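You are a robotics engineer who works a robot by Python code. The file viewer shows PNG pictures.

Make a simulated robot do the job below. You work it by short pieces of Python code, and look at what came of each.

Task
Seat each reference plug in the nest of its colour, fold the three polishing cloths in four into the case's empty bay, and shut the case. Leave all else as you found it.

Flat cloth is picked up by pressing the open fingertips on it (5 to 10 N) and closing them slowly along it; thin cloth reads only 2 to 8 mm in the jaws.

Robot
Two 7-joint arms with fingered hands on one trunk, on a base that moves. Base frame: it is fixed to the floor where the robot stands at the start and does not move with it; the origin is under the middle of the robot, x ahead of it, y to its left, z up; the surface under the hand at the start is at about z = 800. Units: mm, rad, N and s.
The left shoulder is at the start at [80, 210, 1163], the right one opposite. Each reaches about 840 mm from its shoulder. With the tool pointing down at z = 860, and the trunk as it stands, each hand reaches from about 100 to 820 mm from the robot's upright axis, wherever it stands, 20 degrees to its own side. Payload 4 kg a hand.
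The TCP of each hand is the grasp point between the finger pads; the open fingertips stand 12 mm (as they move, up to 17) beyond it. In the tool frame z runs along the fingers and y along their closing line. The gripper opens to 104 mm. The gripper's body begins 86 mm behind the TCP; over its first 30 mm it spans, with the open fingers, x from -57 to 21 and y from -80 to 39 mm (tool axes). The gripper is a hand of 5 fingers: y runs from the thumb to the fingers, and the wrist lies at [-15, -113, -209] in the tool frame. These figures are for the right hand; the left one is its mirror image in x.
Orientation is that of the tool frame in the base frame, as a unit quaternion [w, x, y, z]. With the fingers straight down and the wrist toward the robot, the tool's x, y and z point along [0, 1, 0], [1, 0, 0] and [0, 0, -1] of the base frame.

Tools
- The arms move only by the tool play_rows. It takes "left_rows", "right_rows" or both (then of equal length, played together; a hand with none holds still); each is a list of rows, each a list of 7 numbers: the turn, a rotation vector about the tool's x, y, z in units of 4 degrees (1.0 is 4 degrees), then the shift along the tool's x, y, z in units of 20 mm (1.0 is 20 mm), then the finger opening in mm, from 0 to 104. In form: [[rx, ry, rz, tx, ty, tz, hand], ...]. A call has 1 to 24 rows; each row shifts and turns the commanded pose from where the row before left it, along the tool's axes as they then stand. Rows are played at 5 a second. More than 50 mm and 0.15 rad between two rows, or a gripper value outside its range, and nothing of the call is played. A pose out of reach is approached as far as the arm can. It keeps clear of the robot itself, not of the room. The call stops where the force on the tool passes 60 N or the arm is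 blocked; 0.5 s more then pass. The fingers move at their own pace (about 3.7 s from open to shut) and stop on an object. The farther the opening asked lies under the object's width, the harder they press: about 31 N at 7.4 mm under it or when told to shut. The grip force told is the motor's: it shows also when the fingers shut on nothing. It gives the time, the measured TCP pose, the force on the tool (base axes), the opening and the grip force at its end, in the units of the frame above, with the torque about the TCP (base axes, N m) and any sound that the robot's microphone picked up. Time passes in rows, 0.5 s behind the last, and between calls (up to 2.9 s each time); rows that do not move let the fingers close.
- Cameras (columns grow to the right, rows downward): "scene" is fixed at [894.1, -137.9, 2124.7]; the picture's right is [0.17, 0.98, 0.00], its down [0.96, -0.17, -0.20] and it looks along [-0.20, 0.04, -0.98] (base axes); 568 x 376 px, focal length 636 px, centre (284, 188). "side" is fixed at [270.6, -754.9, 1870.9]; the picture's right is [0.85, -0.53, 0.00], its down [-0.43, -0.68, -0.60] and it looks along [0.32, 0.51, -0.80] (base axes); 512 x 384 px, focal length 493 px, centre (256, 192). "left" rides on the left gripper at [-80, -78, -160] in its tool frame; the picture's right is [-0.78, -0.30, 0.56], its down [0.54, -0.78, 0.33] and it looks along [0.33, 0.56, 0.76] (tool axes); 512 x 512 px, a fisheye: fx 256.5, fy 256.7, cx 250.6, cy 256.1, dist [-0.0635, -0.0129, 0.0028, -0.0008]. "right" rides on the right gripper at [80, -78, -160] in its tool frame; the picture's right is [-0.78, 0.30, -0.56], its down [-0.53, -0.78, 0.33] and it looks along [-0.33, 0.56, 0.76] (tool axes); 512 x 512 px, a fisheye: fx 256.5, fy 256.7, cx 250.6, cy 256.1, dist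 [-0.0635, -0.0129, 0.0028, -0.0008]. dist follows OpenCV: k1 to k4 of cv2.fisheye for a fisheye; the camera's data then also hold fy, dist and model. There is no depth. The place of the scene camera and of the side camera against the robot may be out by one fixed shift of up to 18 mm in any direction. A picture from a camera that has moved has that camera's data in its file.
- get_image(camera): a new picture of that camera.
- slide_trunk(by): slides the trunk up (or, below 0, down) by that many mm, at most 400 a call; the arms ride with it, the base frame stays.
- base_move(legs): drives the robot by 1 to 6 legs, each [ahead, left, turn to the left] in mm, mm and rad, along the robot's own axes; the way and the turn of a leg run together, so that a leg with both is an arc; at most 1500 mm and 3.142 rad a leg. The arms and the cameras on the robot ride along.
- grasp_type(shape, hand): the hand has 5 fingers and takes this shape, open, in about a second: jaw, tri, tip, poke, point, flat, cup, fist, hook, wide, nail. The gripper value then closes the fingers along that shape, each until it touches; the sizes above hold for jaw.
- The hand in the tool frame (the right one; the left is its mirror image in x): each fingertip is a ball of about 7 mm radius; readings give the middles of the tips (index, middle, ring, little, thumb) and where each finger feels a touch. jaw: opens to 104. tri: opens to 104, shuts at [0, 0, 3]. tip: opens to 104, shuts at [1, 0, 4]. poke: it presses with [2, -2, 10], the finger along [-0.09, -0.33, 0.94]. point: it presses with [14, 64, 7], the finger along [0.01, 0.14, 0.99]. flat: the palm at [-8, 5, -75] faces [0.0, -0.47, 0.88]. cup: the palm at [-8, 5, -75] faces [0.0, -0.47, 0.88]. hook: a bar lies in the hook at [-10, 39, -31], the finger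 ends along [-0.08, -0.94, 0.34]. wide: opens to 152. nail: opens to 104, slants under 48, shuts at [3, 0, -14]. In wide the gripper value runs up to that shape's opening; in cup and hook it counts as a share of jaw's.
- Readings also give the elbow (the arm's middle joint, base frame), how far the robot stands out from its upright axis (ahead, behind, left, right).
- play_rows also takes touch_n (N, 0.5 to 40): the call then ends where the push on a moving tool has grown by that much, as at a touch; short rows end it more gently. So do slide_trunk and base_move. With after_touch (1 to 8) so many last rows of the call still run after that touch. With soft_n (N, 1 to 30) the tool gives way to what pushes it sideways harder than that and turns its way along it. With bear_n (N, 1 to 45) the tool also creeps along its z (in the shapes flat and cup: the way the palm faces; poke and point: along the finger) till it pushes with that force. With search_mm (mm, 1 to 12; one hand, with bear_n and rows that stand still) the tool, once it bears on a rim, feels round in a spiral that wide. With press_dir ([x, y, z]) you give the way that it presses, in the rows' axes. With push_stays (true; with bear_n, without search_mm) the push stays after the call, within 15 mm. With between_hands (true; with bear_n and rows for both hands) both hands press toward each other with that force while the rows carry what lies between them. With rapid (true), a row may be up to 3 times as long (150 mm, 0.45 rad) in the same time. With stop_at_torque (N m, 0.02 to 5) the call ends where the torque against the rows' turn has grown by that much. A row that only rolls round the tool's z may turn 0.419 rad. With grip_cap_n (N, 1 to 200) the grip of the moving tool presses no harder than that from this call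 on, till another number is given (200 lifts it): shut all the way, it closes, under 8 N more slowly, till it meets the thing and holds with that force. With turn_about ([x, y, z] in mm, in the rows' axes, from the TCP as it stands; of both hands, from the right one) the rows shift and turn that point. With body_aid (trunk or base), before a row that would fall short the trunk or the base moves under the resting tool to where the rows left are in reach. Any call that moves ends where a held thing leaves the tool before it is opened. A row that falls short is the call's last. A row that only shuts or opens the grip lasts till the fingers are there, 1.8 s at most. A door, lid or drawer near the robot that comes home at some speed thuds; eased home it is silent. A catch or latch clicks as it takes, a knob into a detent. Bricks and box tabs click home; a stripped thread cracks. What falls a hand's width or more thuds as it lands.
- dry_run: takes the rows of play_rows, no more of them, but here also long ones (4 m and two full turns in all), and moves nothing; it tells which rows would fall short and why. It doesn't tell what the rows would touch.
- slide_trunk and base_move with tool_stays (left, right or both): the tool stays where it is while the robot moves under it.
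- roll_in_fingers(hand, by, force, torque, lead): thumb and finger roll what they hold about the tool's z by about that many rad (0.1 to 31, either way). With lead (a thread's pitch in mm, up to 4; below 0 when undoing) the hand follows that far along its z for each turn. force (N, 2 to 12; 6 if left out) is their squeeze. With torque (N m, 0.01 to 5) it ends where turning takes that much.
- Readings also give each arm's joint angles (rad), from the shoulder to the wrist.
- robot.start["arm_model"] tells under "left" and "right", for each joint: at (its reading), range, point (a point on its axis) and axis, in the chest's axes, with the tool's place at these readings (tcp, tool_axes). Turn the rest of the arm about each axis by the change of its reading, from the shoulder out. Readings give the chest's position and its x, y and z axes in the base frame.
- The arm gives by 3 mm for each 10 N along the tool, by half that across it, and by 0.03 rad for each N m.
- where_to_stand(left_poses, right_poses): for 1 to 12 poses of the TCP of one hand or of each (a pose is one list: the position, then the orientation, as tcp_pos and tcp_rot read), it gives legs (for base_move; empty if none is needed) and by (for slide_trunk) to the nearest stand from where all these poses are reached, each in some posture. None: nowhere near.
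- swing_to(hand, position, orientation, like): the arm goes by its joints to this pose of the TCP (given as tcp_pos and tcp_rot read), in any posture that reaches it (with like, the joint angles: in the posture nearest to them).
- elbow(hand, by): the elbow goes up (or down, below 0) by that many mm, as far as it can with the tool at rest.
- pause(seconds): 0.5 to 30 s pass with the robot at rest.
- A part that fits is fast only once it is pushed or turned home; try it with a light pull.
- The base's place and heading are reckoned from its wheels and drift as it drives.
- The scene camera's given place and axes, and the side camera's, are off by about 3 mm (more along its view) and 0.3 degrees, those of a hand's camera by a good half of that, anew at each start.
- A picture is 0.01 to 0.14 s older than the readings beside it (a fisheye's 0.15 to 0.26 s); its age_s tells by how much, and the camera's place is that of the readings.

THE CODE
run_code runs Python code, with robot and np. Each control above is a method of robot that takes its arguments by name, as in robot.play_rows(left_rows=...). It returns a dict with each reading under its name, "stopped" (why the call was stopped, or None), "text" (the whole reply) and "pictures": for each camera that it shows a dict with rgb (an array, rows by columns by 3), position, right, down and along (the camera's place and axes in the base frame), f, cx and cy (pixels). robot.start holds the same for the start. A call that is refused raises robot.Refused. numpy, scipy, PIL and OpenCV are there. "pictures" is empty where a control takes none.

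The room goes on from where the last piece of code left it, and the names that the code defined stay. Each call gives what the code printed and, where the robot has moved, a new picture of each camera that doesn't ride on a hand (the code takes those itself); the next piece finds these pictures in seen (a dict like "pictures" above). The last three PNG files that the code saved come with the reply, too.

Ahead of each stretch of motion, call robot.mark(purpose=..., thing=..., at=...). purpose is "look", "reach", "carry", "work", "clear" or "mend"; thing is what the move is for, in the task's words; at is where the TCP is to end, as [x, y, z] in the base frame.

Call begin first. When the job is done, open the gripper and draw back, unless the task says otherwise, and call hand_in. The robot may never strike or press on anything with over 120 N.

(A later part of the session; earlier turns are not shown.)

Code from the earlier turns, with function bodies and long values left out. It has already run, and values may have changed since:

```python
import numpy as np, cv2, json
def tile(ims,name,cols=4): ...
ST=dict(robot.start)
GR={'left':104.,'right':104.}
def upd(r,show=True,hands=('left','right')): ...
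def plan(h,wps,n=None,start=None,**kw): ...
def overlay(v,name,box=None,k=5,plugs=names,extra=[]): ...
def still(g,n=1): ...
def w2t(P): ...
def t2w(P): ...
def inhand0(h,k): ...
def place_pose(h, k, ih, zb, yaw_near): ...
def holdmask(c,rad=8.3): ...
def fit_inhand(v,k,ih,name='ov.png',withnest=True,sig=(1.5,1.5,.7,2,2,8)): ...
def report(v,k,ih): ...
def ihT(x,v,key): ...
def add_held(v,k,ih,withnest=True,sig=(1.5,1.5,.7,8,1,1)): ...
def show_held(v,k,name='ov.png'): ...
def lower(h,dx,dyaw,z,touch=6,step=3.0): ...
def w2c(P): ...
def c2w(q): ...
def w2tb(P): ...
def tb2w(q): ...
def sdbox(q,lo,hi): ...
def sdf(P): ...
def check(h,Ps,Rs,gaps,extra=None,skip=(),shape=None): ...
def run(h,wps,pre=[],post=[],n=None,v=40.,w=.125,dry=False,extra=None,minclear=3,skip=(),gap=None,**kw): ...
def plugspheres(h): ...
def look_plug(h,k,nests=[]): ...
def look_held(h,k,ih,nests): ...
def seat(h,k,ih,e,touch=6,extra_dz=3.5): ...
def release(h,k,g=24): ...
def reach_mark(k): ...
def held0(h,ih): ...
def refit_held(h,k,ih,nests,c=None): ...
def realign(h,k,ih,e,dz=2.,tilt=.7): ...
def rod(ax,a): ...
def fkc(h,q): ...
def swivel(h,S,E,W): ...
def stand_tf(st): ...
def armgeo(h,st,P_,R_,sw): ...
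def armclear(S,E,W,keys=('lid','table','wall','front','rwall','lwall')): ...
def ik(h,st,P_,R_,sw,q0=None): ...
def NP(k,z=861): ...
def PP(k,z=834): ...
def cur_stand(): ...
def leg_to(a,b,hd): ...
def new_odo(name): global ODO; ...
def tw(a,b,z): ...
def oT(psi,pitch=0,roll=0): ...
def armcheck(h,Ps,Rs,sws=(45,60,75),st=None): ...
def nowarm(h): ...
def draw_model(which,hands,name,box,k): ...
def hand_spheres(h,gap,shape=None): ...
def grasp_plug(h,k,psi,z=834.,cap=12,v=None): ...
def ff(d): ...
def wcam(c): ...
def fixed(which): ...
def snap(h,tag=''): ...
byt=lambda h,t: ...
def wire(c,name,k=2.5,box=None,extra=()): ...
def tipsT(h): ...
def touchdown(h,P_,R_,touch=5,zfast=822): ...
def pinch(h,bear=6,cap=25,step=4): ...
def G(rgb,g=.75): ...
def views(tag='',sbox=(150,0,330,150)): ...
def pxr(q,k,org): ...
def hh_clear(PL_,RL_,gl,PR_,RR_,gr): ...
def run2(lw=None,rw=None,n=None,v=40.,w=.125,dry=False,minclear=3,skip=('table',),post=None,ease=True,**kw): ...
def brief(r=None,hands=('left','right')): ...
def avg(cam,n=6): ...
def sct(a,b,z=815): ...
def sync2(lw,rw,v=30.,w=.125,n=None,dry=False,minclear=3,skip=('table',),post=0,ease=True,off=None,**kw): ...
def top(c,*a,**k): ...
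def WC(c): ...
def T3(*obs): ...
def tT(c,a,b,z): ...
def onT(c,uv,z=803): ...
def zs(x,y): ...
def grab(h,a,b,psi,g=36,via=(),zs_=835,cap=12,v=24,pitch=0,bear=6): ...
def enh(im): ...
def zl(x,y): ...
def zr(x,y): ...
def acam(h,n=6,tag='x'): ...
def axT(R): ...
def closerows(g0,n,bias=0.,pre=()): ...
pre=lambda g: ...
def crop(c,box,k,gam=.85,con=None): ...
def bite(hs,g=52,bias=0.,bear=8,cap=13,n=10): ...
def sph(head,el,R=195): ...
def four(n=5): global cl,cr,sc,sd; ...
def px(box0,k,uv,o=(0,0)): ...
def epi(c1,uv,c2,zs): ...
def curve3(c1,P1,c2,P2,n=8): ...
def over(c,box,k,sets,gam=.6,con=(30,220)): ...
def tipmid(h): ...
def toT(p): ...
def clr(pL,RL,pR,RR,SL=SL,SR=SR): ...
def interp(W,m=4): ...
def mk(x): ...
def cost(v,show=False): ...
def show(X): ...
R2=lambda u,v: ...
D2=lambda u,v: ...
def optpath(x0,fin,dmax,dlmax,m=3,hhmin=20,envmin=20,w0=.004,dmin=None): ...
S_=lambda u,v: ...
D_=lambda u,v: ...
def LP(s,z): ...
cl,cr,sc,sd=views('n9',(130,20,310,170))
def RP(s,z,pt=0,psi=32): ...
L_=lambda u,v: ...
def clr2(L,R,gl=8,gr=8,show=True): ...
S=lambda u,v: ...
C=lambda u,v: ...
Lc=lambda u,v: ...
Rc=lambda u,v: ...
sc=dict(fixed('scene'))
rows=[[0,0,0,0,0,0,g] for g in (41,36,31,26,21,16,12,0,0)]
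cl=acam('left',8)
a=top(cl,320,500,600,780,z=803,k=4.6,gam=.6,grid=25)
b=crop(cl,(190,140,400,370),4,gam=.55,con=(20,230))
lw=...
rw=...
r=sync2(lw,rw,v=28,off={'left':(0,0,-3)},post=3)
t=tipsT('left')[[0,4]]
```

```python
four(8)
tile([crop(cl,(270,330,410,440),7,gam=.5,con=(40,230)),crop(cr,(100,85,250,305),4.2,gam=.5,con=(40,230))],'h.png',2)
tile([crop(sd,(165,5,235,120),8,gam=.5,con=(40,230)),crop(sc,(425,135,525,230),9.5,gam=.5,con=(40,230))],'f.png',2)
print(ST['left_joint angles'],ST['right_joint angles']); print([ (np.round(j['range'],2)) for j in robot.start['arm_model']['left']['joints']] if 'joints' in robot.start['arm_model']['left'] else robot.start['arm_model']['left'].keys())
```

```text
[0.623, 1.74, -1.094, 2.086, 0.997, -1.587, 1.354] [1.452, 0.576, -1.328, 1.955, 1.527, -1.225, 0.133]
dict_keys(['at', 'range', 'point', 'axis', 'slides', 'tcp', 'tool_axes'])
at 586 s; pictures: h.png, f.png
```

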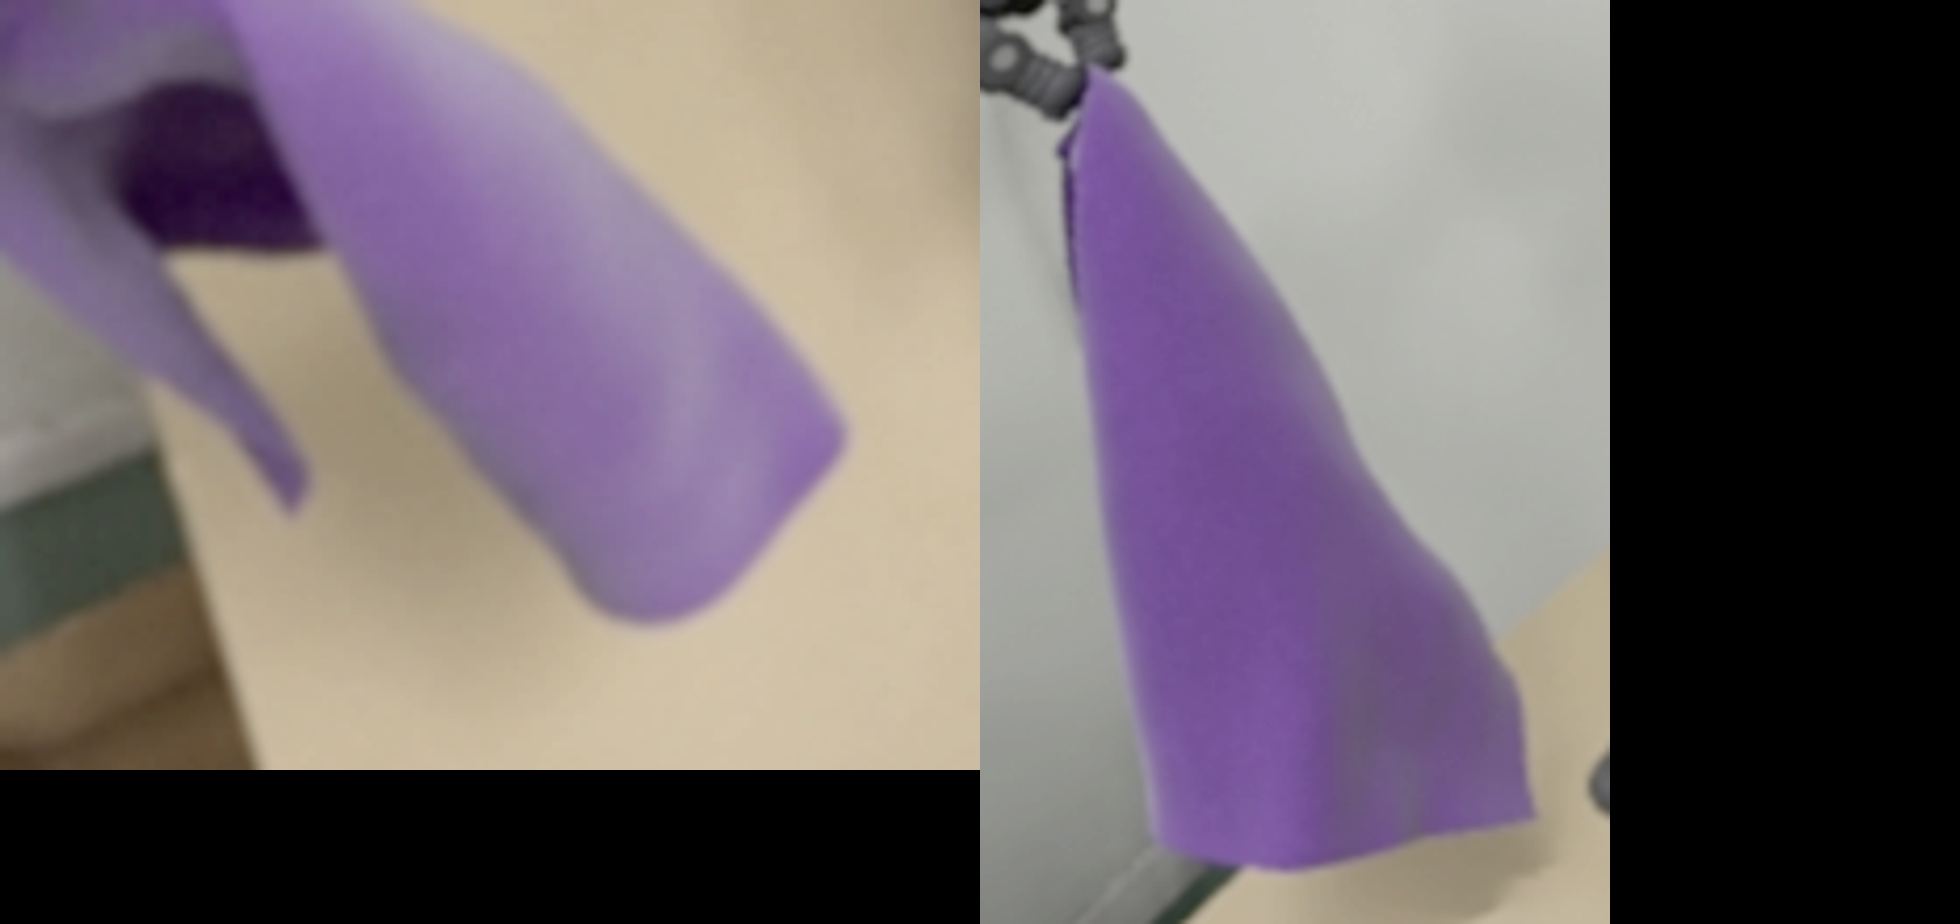

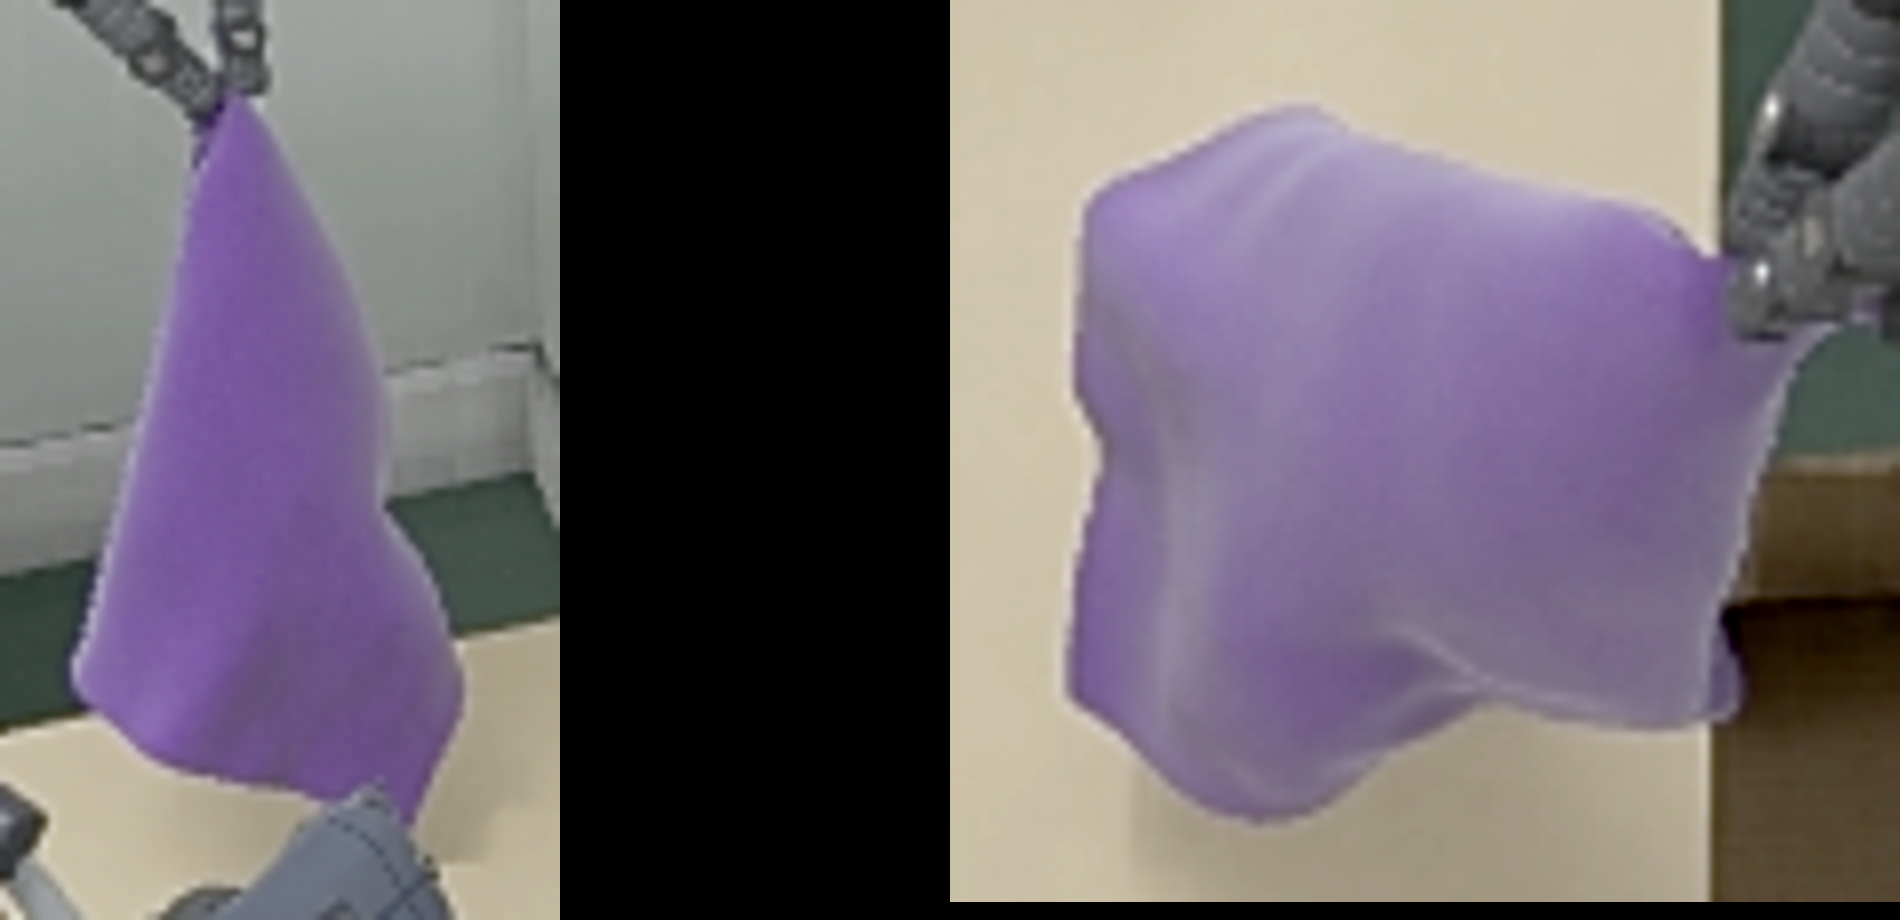

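```python
S=lambda u,v:px((165,5),8,(u,v)); C=lambda u,v:px((425,135),9.5,(u,v),(950,0)); Lc=lambda u,v:px((270,330),7,(u,v)); Rc=lambda u,v:px((100,85),4.2,(u,v),(980,0))
print('diag',T3((cr,Rc(1535,818)),(sc,C(1068,680))))
print('front low',T3((cr,Rc(1160,840)),(sc,C(1300,105)),(sd,S(75,680)),(cl,Lc(630,627))))
print('front right low',T3((cr,Rc(1300,868)),(sc,C(1090,205)),(sd,S(170,768)),(cl,Lc(848,435))))
print('back low',T3((sc,C(1260,822)),(sd,S(462,690))))
print('back left',T3((sc,C(1740,700)),(sd,S(385,420))))
for z in (880,890,900,910,920): print(z,onT(cl,Lc(293,515),z),onT(cl,Lc(590,600),z),onT(cl,Lc(400,370),z+60))
print(w2tb(WC(cl)['position']),w2tb(WC(cr)['position']))
am=robot.start['arm_model']; print(np.round(am['left']['range'],2),np.round(am['right']['range'],2))
top(cl,100,330,720,950,z=905,k=4,gam=.6,grid=25).save('t.png')
```

```text
diag (array([240.7, 783.4, 854.2]), array([-0.4, -0. , -0.4,  0.3]))
front low (array([135.2, 818.4, 926. ]), array([-0.3,  0.1,  3.4,  2.1,  0.1, -0.3,  3. ,  0.3]))
front right low (array([154.4, 770.5, 920.8]), array([-0.1,  0.4, -0.2,  0. , -1. , -0.1, -0.6, -0.8]))
back low (array([272.6, 817.5, 884. ]), array([-0. ,  0. , -0.1, -0. ]))
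back left (array([258.4, 888.5, 958.6]), array([-1. ,  1.9, -3.2, -1. ]))
880 [209.  888.2 880. ] [155.8 832.7 880. ] [209.5 842.7 940. ]
890 [205.8 885.6 890. ] [154.  831.5 890. ] [205.7 840.9 950. ]
900 [202.6 882.9 900. ] [152.1 830.3 900. ] [201.9 839.2 960. ]
910 [199.4 880.2 910. ] [150.3 829.  910. ] [198.1 837.4 970. ]
920 [196.2 877.6 920. ] [148.5 827.8 920. ] [194.3 835.6 980. ]
[  84.02  784.1  1270.16] [  86.75  553.6  1106.63]
[[-1.87  1.87]
 [-1.15  2.16]
 [-2.57  2.57]
 [ 0.03  2.57]
 [-2.86  2.86]
 [-2.01  2.01]
 [-3.    3.  ]] [[-1.87  1.87]
 [-1.15  2.16]
 [-2.57  2.57]
 [ 0.03  2.57]
 [-2.86  2.86]
 [-2.01  2.01]
 [-3.    3.  ]]
at 586 s; pictures: t.png
```

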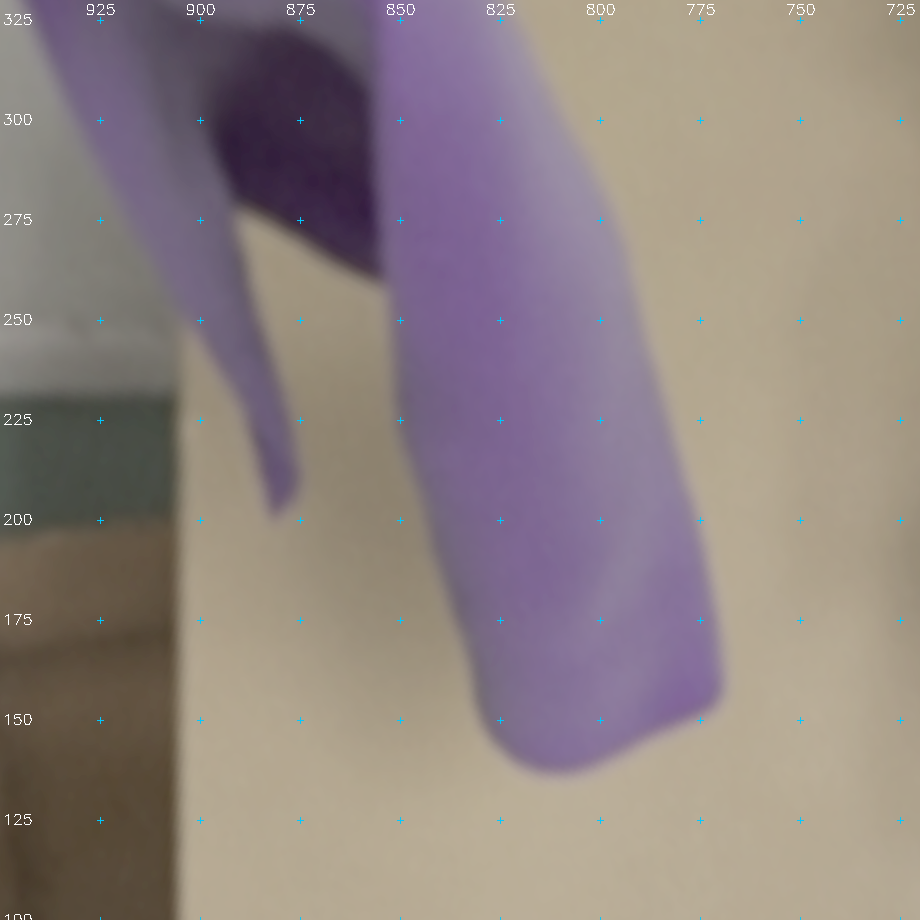

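```python
def reach(h,wps):
    rows,Pq,Rq=plan(h,wps,v=48,w=.14,ease=False)
    t=robot.dry_run(**{h+'_rows':rows[:24]})['text'].split('\n'); return len(rows),[x for x in t if 'fingertips' not in x]
for L in [(250,850,1115,35,20,-10),(250,850,1115,45,20,-10),(250,850,1115,55,20,-15),(250,850,1115,55,20,-30),(250,850,1115,70,15,-30),(250,850,1115,90,10,-35)]:
    print(L,reach('left',[(tw(*L[:3]),oT(*L[3:]),0)]))
for R in [(200,860,925,-30,0,75),(200,860,925,-45,0,75),(200,860,925,-60,0,75),(200,860,925,-45,0,90)]:
    print(R,reach('right',[(tw(*R[:3]),oT(*R[3:]),30)]),axT(oT(*R[3:])).tolist())
```

```text
(250, 850, 1115, 35, 20, -10) (5, ['every row is in reach'])
(250, 850, 1115, 45, 20, -10) (6, ["left hand would fall short: row 6 (row 6: the arm would meet the robot's body; short by 4.0 mm and 0.07 rad; another posture of the arm reaches the last pose; with body_aid the robot looks for a place from which the rows are in reach)"])
(250, 850, 1115, 55, 20, -15) (7, ["left hand would fall short: row 6, 7 (row 6: the arm would meet the robot's body; short by 5.0 mm and 0.087 rad; another posture of the arm reaches the last pose; with body_aid the robot looks for a place from which the rows are in reach)"])
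(250, 850, 1115, 55, 20, -30) (7, ['every row is in reach'])
(250, 850, 1115, 70, 15, -30) (9, ["left hand would fall short: row 7, 8, 9 (row 7: the arm would meet the robot's body; short by 3.0 mm and 0.087 rad; another posture of the arm reaches the last pose; with body_aid the robot looks for a place from which the rows are in reach)"])
(250, 850, 1115, 90, 10, -35) (12, ["left hand would fall short: row 7, 8, 9, 10, 11, 12 (row 7: the arm would meet the robot's body; short by 3.0 mm and 0.105 rad; another posture of the arm reaches the last pose; with body_aid the robot looks for a place from which the rows are in reach)"])
(200, 860, 925, -30, 0, 75) (7, ['every row is in reach']) [[0.13, 0.22, 0.97], [0.87, -0.5, 0.0], [0.48, 0.84, -0.26]]
(200, 860, 925, -45, 0, 75) (9, ['every row is in reach']) [[0.18, 0.18, 0.97], [0.71, -0.71, 0.0], [0.68, 0.68, -0.26]]
(200, 860, 925, -60, 0, 75) (10, ['every row is in reach']) [[0.22, 0.13, 0.97], [0.5, -0.87, 0.0], [0.84, 0.48, -0.26]]
(200, 860, 925, -45, 0, 90) (9, ['every row is in reach']) [[0.0, 0.0, 1.0], [0.71, -0.71, 0.0], [0.71, 0.71, 0.0]]
at 586 s; pictures: scene, side
```

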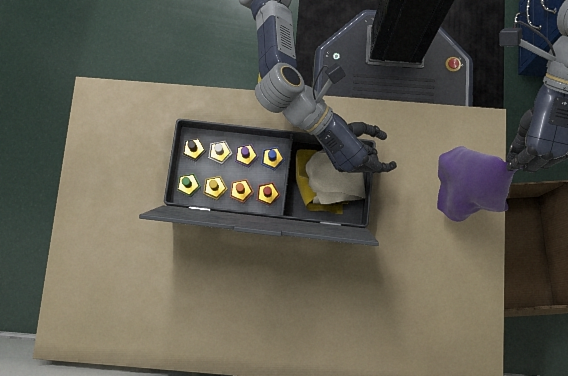

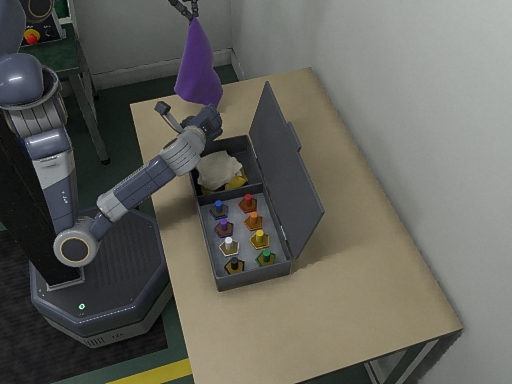

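```python
lw=[(tw(240,834,1132),oT(12,20,-9),0),(tw(258,835,1124),oT(24,20,-10),0),(tw(265,835,1120),oT(31,20,-10),0)]
rw=[(tw(135,700,962),oT(-8,7,62),40),(tw(125,760,960),oT(-36,3,70),36),(tw(146,808,956),oT(-55,0,75),34)]
sync2(lw,rw,v=24,w=.11,dry=True)
robot.mark(purpose='reach',thing='purple cloth, second corner',at=[float(x) for x in tw(236,870,928)])
r=sync2(lw,rw,v=24,w=.11,post=3)
four(2); four(6)
t=tipsT('left')[[0,4]]; print(t,np.linalg.norm(t[0]-t[1]))
tile([crop(cl,(200,220,460,480),3.6,gam=.6,con=(20,230)),crop(cr,(60,60,420,420),2.6,gam=.6,con=(20,230))],'h.png',2)
tile([crop(sd,(130,0,290,170),5.5,gam=.6),crop(sc,(390,80,568,260),5,gam=.6)],'f.png',2)
```

```text
left clear {} arm {70: (301.0, 'table', 12), 85: (324.0, 'lid', 13)} Dmax 349
right clear {} arm {20: (75.0, 'table', 13), 35: (57.0, 'table', 13)} Dmax 300
14 rows; hands apart (143, 12, (15, -113, -209), (86, -88, -173)) TCP dist 204..253 ['every row is in reach']
left clear {} arm {70: (301.0, 'table', 12), 85: (324.0, 'lid', 13)} Dmax 349
right clear {} arm {20: (75.0, 'table', 13), 35: (57.0, 'table', 13)} Dmax 300
14 rows; hands apart (143, 12, (15, -113, -209), (86, -88, -173)) TCP dist 204..253 ['every row is in reach']
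t 591.7 stopped None []
   left T [ 264.2  834.5 1119.8] psi 31.1 F [-0.5, 1.0, -2.6] gap 0.0 grip 5.7 sw 98 tips [[-2.6, 4.2, 4.1], [-0.8, -10.0, 4.1]]
   right T [146.4 807.2 955.5] psi -54.9 F [-0.4, 1.0, 0.5] gap 33.8 grip 0.0 sw 6 tips [[-0.2, 23.6, 3.3], [0.0, -24.4, 2.9]]
[[ 270.28  834.4  1117.88]
 [ 258.04  829.1  1112.69]] 14.313629868066343
at 592 s; pictures: scene, side, h.png, f.png
```

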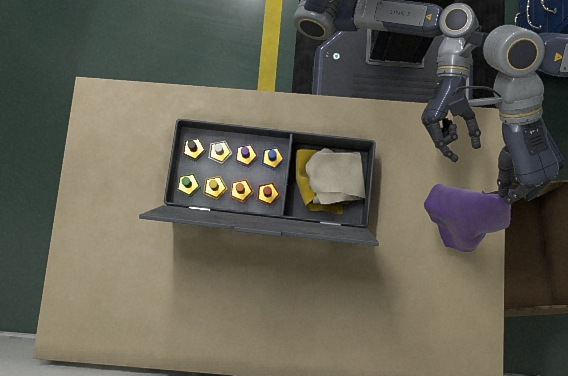

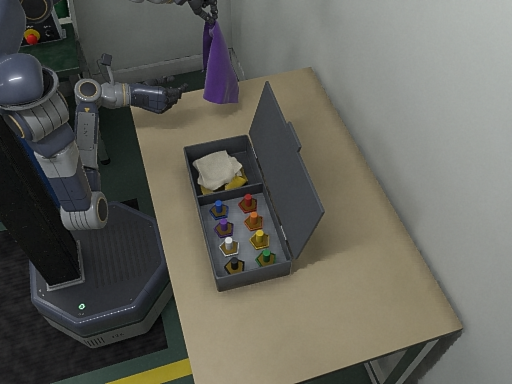

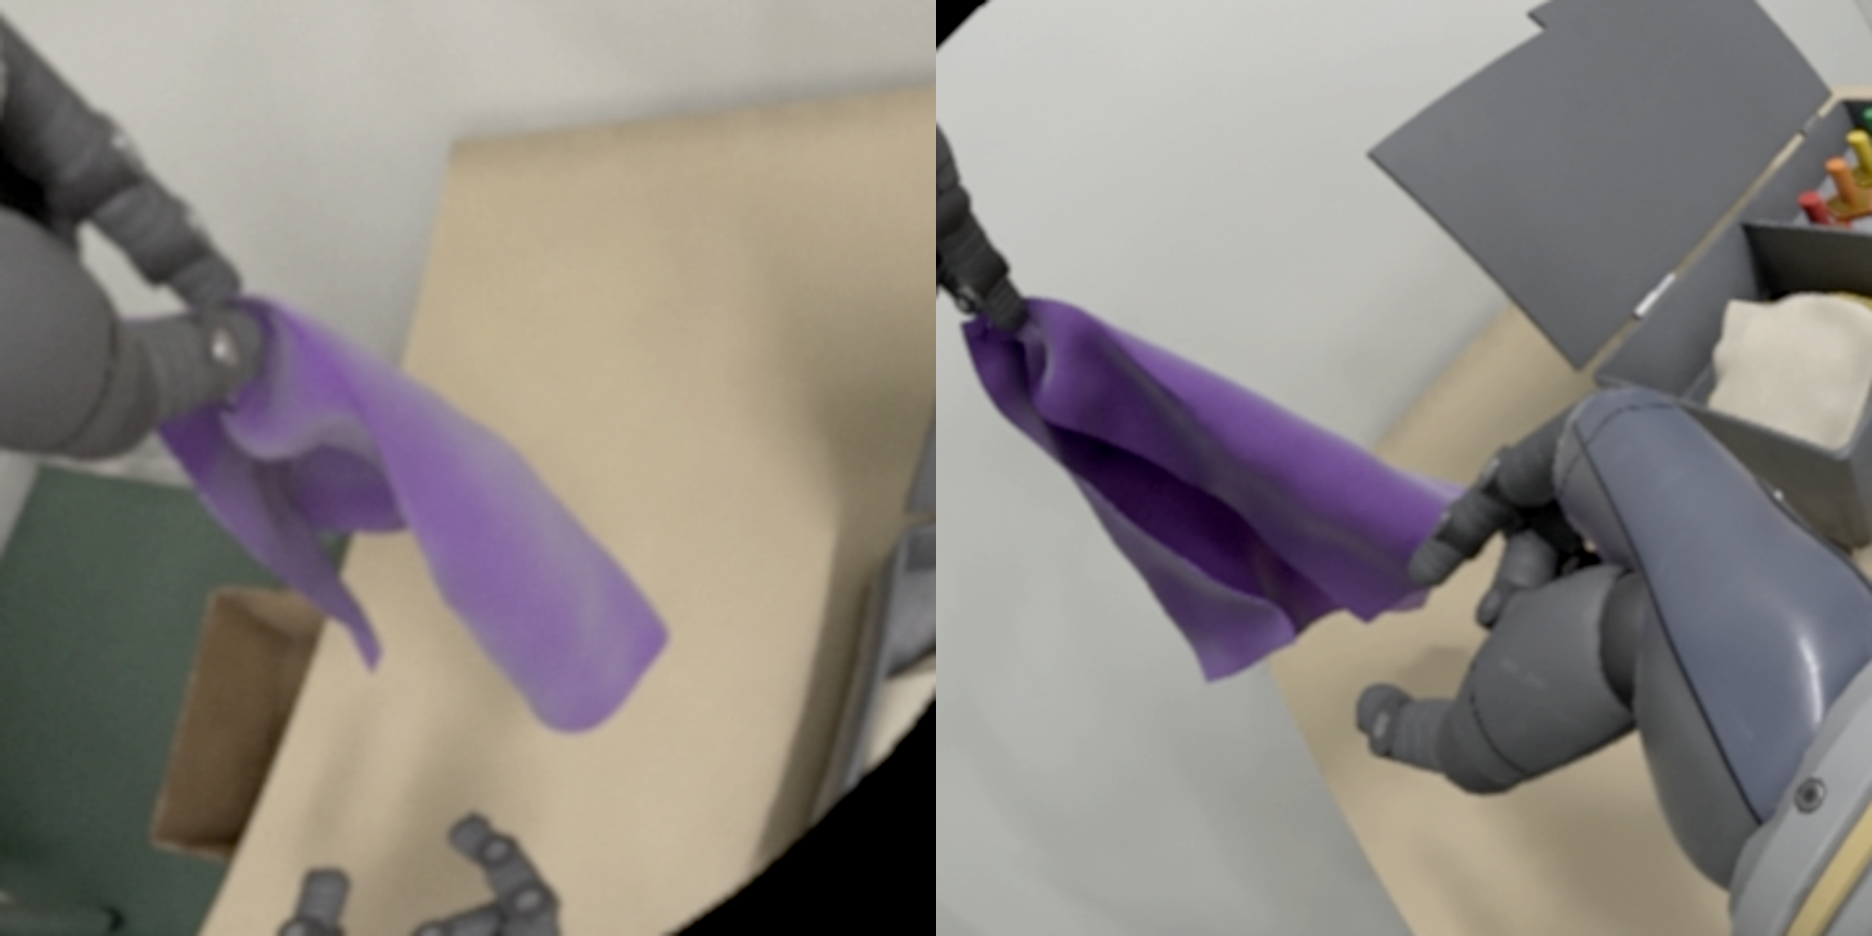

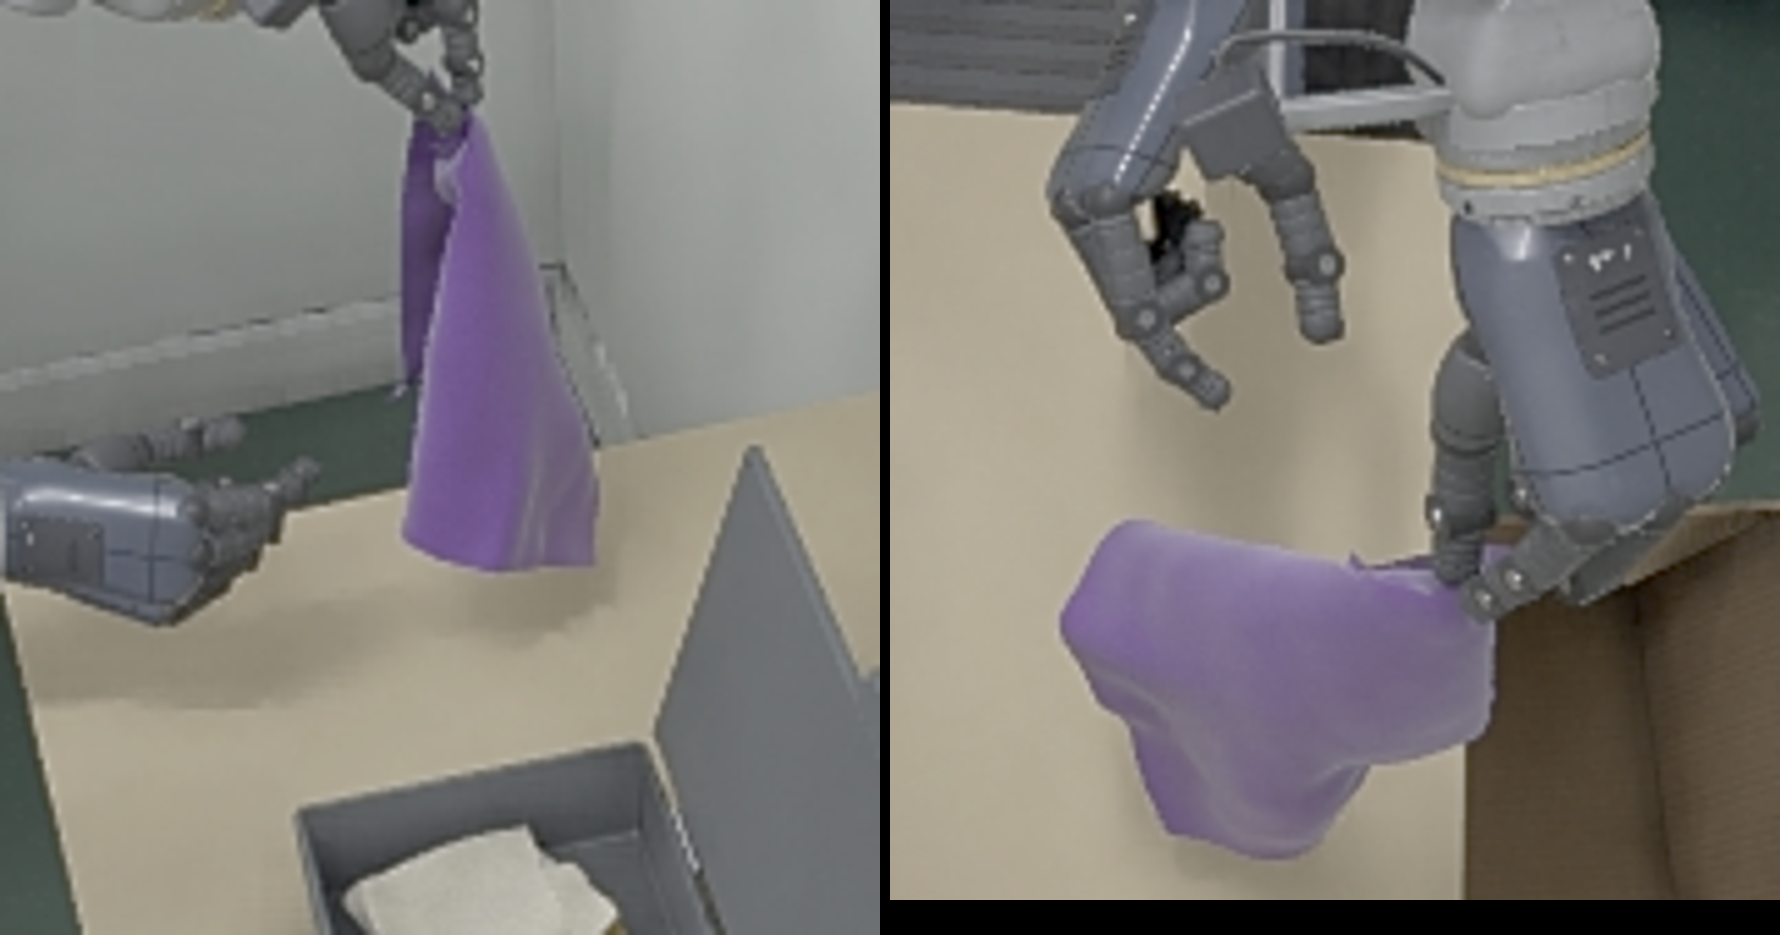

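```python
S=lambda u,v:px((130,0),5.5,(u,v)); C=lambda u,v:px((390,80),5,(u,v),(890,0)); Lc=lambda u,v:px((200,220),3.6,(u,v)); Rc=lambda u,v:px((60,60),2.6,(u,v),(936,0))
print('P2',T3((cr,Rc(1207,682)),(cl,Lc(374,671)),(sd,S(388,397))),T3((cr,Rc(1207,682)),(cl,Lc(374,671)),(sc,C(1353,555))))
print('hem1'); curve3(cl,[Lc(374,671),Lc(350,630),Lc(300,595),Lc(240,540)],cr,[Rc(1207,682),Rc(1180,630),Rc(1120,540),Rc(1070,470),Rc(1000,410)],6)
print('bottom edge'); curve3(cl,[Lc(374,671),Lc(382,652),Lc(365,610),Lc(345,585)],cr,[Rc(1207,682),Rc(1250,665),Rc(1293,638),Rc(1280,610)],6)
tile([crop(cl,(260,350,330,420),13,gam=.55,con=(40,230)),crop(cr,(120,240,240,340),8,gam=.5,con=(30,230))],'h.png',2)
```

```text
P2 (array([220.8, 868.8, 948. ]), array([ 14.7,  -6.8, -16.1,  -4.9,  -1.4,  -5.9])) (array([219.2, 864.9, 950.1]), array([ 15.9,  -9.7, -14.3,  -3.7,  10.3,  -1.2]))
hem1
(array([216.1, 856.7, 975.2]), array([-16.9,  -4.3,  13.2,  -6.9]))
(array([227.2, 865.6, 967.2]), array([-12.8,  -3. ,  10.1,  -5.3]))
(array([234.1, 872.3, 966.1]), array([-7.7, -1.7,  6.2, -3.2]))
(array([241.4, 882.3, 960.1]), array([-2.5, -0.5,  2. , -1. ]))
(array([ 238.5,  866.5, 1006.1]), array([ 0.,  0., -0.,  0.]))
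(array([ 235.1,  854.7, 1045.3]), array([ 0.1,  0. , -0.1,  0. ]))
bottom edge
(array([218.6, 847.8, 941. ]), array([-0.1, -0. ,  0. , -0. ]))
(array([226.5, 848.5, 937.4]), array([-0., -0.,  0., -0.]))
(array([234. , 855. , 933.3]), array([-0.1, -0. ,  0.1, -0.1]))
(array([241.4, 860.9, 930.5]), array([ 0.2,  0. , -0.1,  0.1]))
(array([247.9, 868.3, 928.7]), array([-0., -0.,  0., -0.]))
(array([253.9, 876. , 927.3]), array([-0., -0.,  0., -0.]))
at 592 s; pictures: h.png
```

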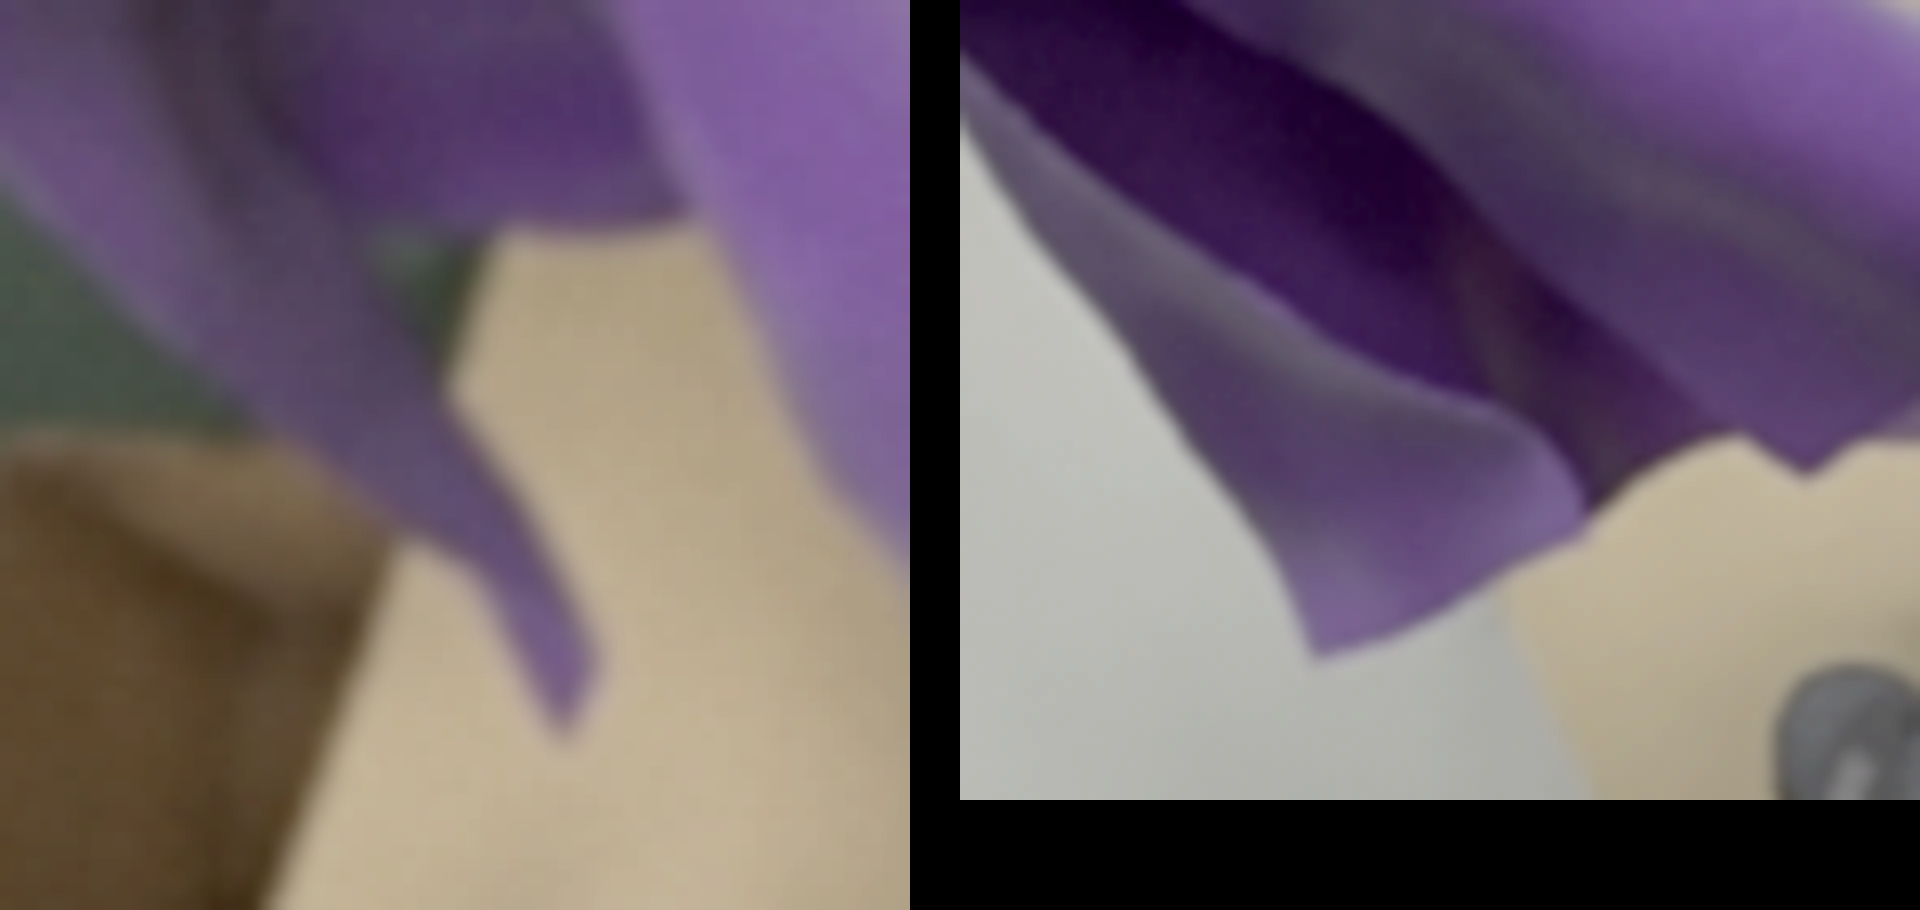

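```python
Lz=lambda u,v:px((260,350),13,(u,v)); Rz=lambda u,v:px((120,240),8,(u,v),(960,0))
print('P2',T3((cr,Rz(1585,535)),(cl,Lz(565,745)),(sd,S(388,397))),T3((cr,Rz(1585,535)),(cl,Lz(565,745)),(sc,C(1353,555))),T3((cr,Rz(1585,535)),(cl,Lz(565,745))))
print('hem1'); curve3(cl,[Lz(565,745),Lz(603,660),Lz(530,510),Lz(450,390),Lz(350,250),Lz(260,130)],cr,[Rz(1585,535),Rz(1580,495),Rz(1505,412),Rz(1350,350),Rz(1230,268),Rz(1080,165),Rz(960,60)],8)
print('bottom edge'); curve3(cl,[Lz(565,745),Lz(480,585),Lz(410,545),Lz(290,450),Lz(150,330)],cr,[Rz(1585,535),Rz(1500,585),Rz(1400,635),Rz(1315,660)],8)
print('P4 ray',[onT(cr,Rz(1808,478),z) for z in (880,890,900)])
tile([crop(sd,(190,20,240,110),10,gam=.5,con=(40,230)),crop(sc,(455,175,520,215),14,gam=.5,con=(40,230))],'f.png',2)
```

```text
P2 (array([217.6, 848.1, 939.9]), array([-0.5,  0. ,  0.2, -0.1, -0.5,  1.1])) (array([218.6, 848.5, 938.7]), array([-0.2,  0.4,  0.4, -0.7, -0.3, -0.9])) (array([217.3, 847.9, 939.7]), array([-0.2,  0.1,  0.3,  0.1]))
hem1
(array([215. , 840.6, 959. ]), array([ 0.,  0., -0.,  0.]))
(array([226.2, 843.4, 951.4]), array([ 0.,  0., -0.,  0.]))
(array([233.4, 846.7, 961.4]), array([ 0.1,  0. , -0.1,  0.1]))
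(array([240.1, 851.1, 969.7]), array([ 0.,  0., -0.,  0.]))
(array([244.8, 853.4, 983.4]), array([-0.2, -0. ,  0.2, -0.1]))
(array([249. , 855.4, 995.7]), array([-0., -0.,  0., -0.]))
(array([ 252.5,  857.2, 1008.2]), array([-0.1, -0. ,  0.1, -0. ]))
(array([ 255.4,  858.2, 1021. ]), array([-0., -0.,  0., -0.]))
bottom edge
(array([217.4, 848.3, 939.8]), array([-0., -0.,  0., -0.]))
(array([225.2, 856.1, 937.4]), array([-0., -0.,  0., -0.]))
(array([233.2, 864.4, 935.1]), array([-0.1, -0. ,  0.1, -0.1]))
(array([236.9, 873. , 936.4]), array([ 0.,  0., -0.,  0.]))
(array([241.5, 882.1, 937.3]), array([ 0.,  0., -0.,  0.]))
(array([245.8, 890.5, 939.9]), array([-0., -0.,  0., -0.]))
(array([250.7, 898. , 941.1]), array([ 1. ,  0.2, -0.8,  0.4]))
(array([256.2, 903.6, 939.8]), array([ 4.1,  0.8, -3.3,  1.8]))
P4 ray [array([276.7, 831.5, 880. ]), array([261.7, 829.4, 890. ]), array([246.8, 827.4, 900. ])]
at 592 s; pictures: f.png
```

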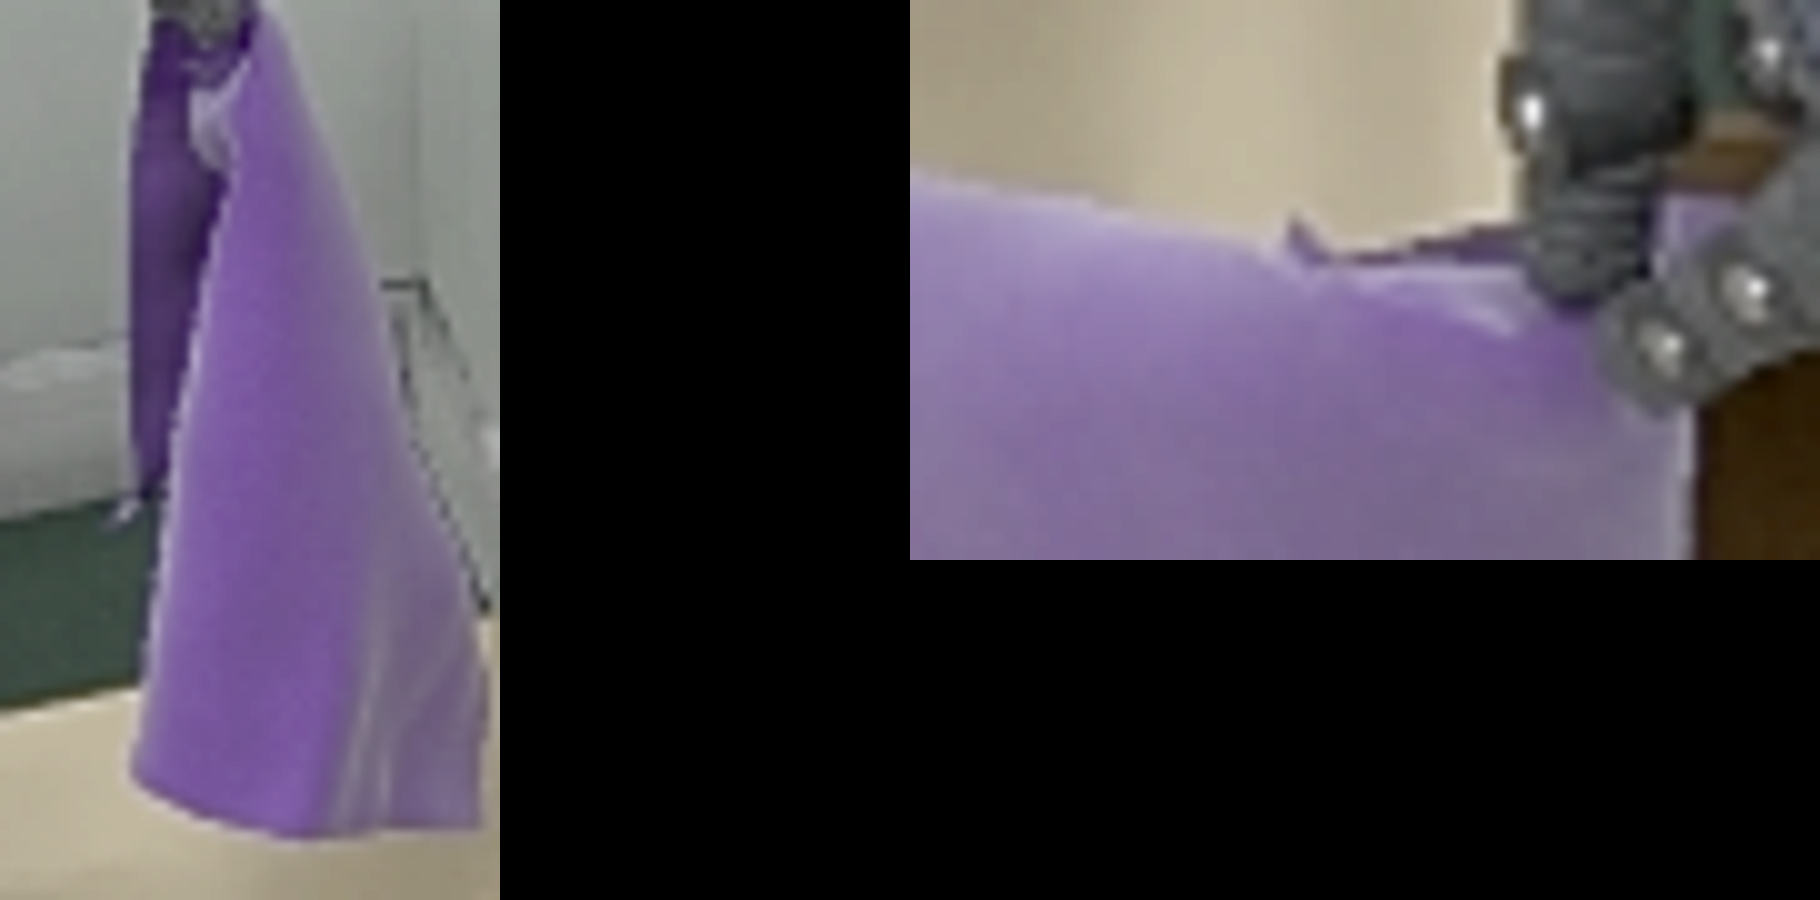

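```python
Rg=oT(-68,-14,78); print(axT(Rg).tolist())
print(reach('right',[(tw(203,830,956),Rg,28),(tw(236,857,952),Rg,28)]))
r=run2(rw=[(tw(180,818,957),oT(-63,-9,77),28),(tw(203,831,956),Rg,28)],v=14,w=.09)
four(5); print(tipsT('right')[[0,4]])
tile([crop(cl,(250,330,380,460),7,gam=.55,con=(30,230)),crop(cr,(110,180,300,370),5,gam=.5,con=(30,230))],'h.png',2)
```

```text
[[0.28, -0.14, 0.95], [0.36, -0.9, -0.24], [0.89, 0.41, -0.2]]
(4, ['every row is in reach'])
right clear {} arm {-9: (139.0, 'table', 6), 6: (90.0, 'table', 6)} Dmax 352
7 rows; hands apart (109, 6, (15, -62, -142), (86, -88, -173)) ['every row is in reach']
t 593.6 stopped None []
   right T [203.  831.1 955.4] psi -68.1 F [0.2, 0.3, 1.5] gap 29.9 grip 0.1 sw -23 tips [[1.8, 20.8, 3.8], [-0.5, -22.2, 3.2]]
[[214.46 813.71 951.31]
 [197.7  852.5  959.65]]
at 594 s; pictures: scene, side, h.png
```

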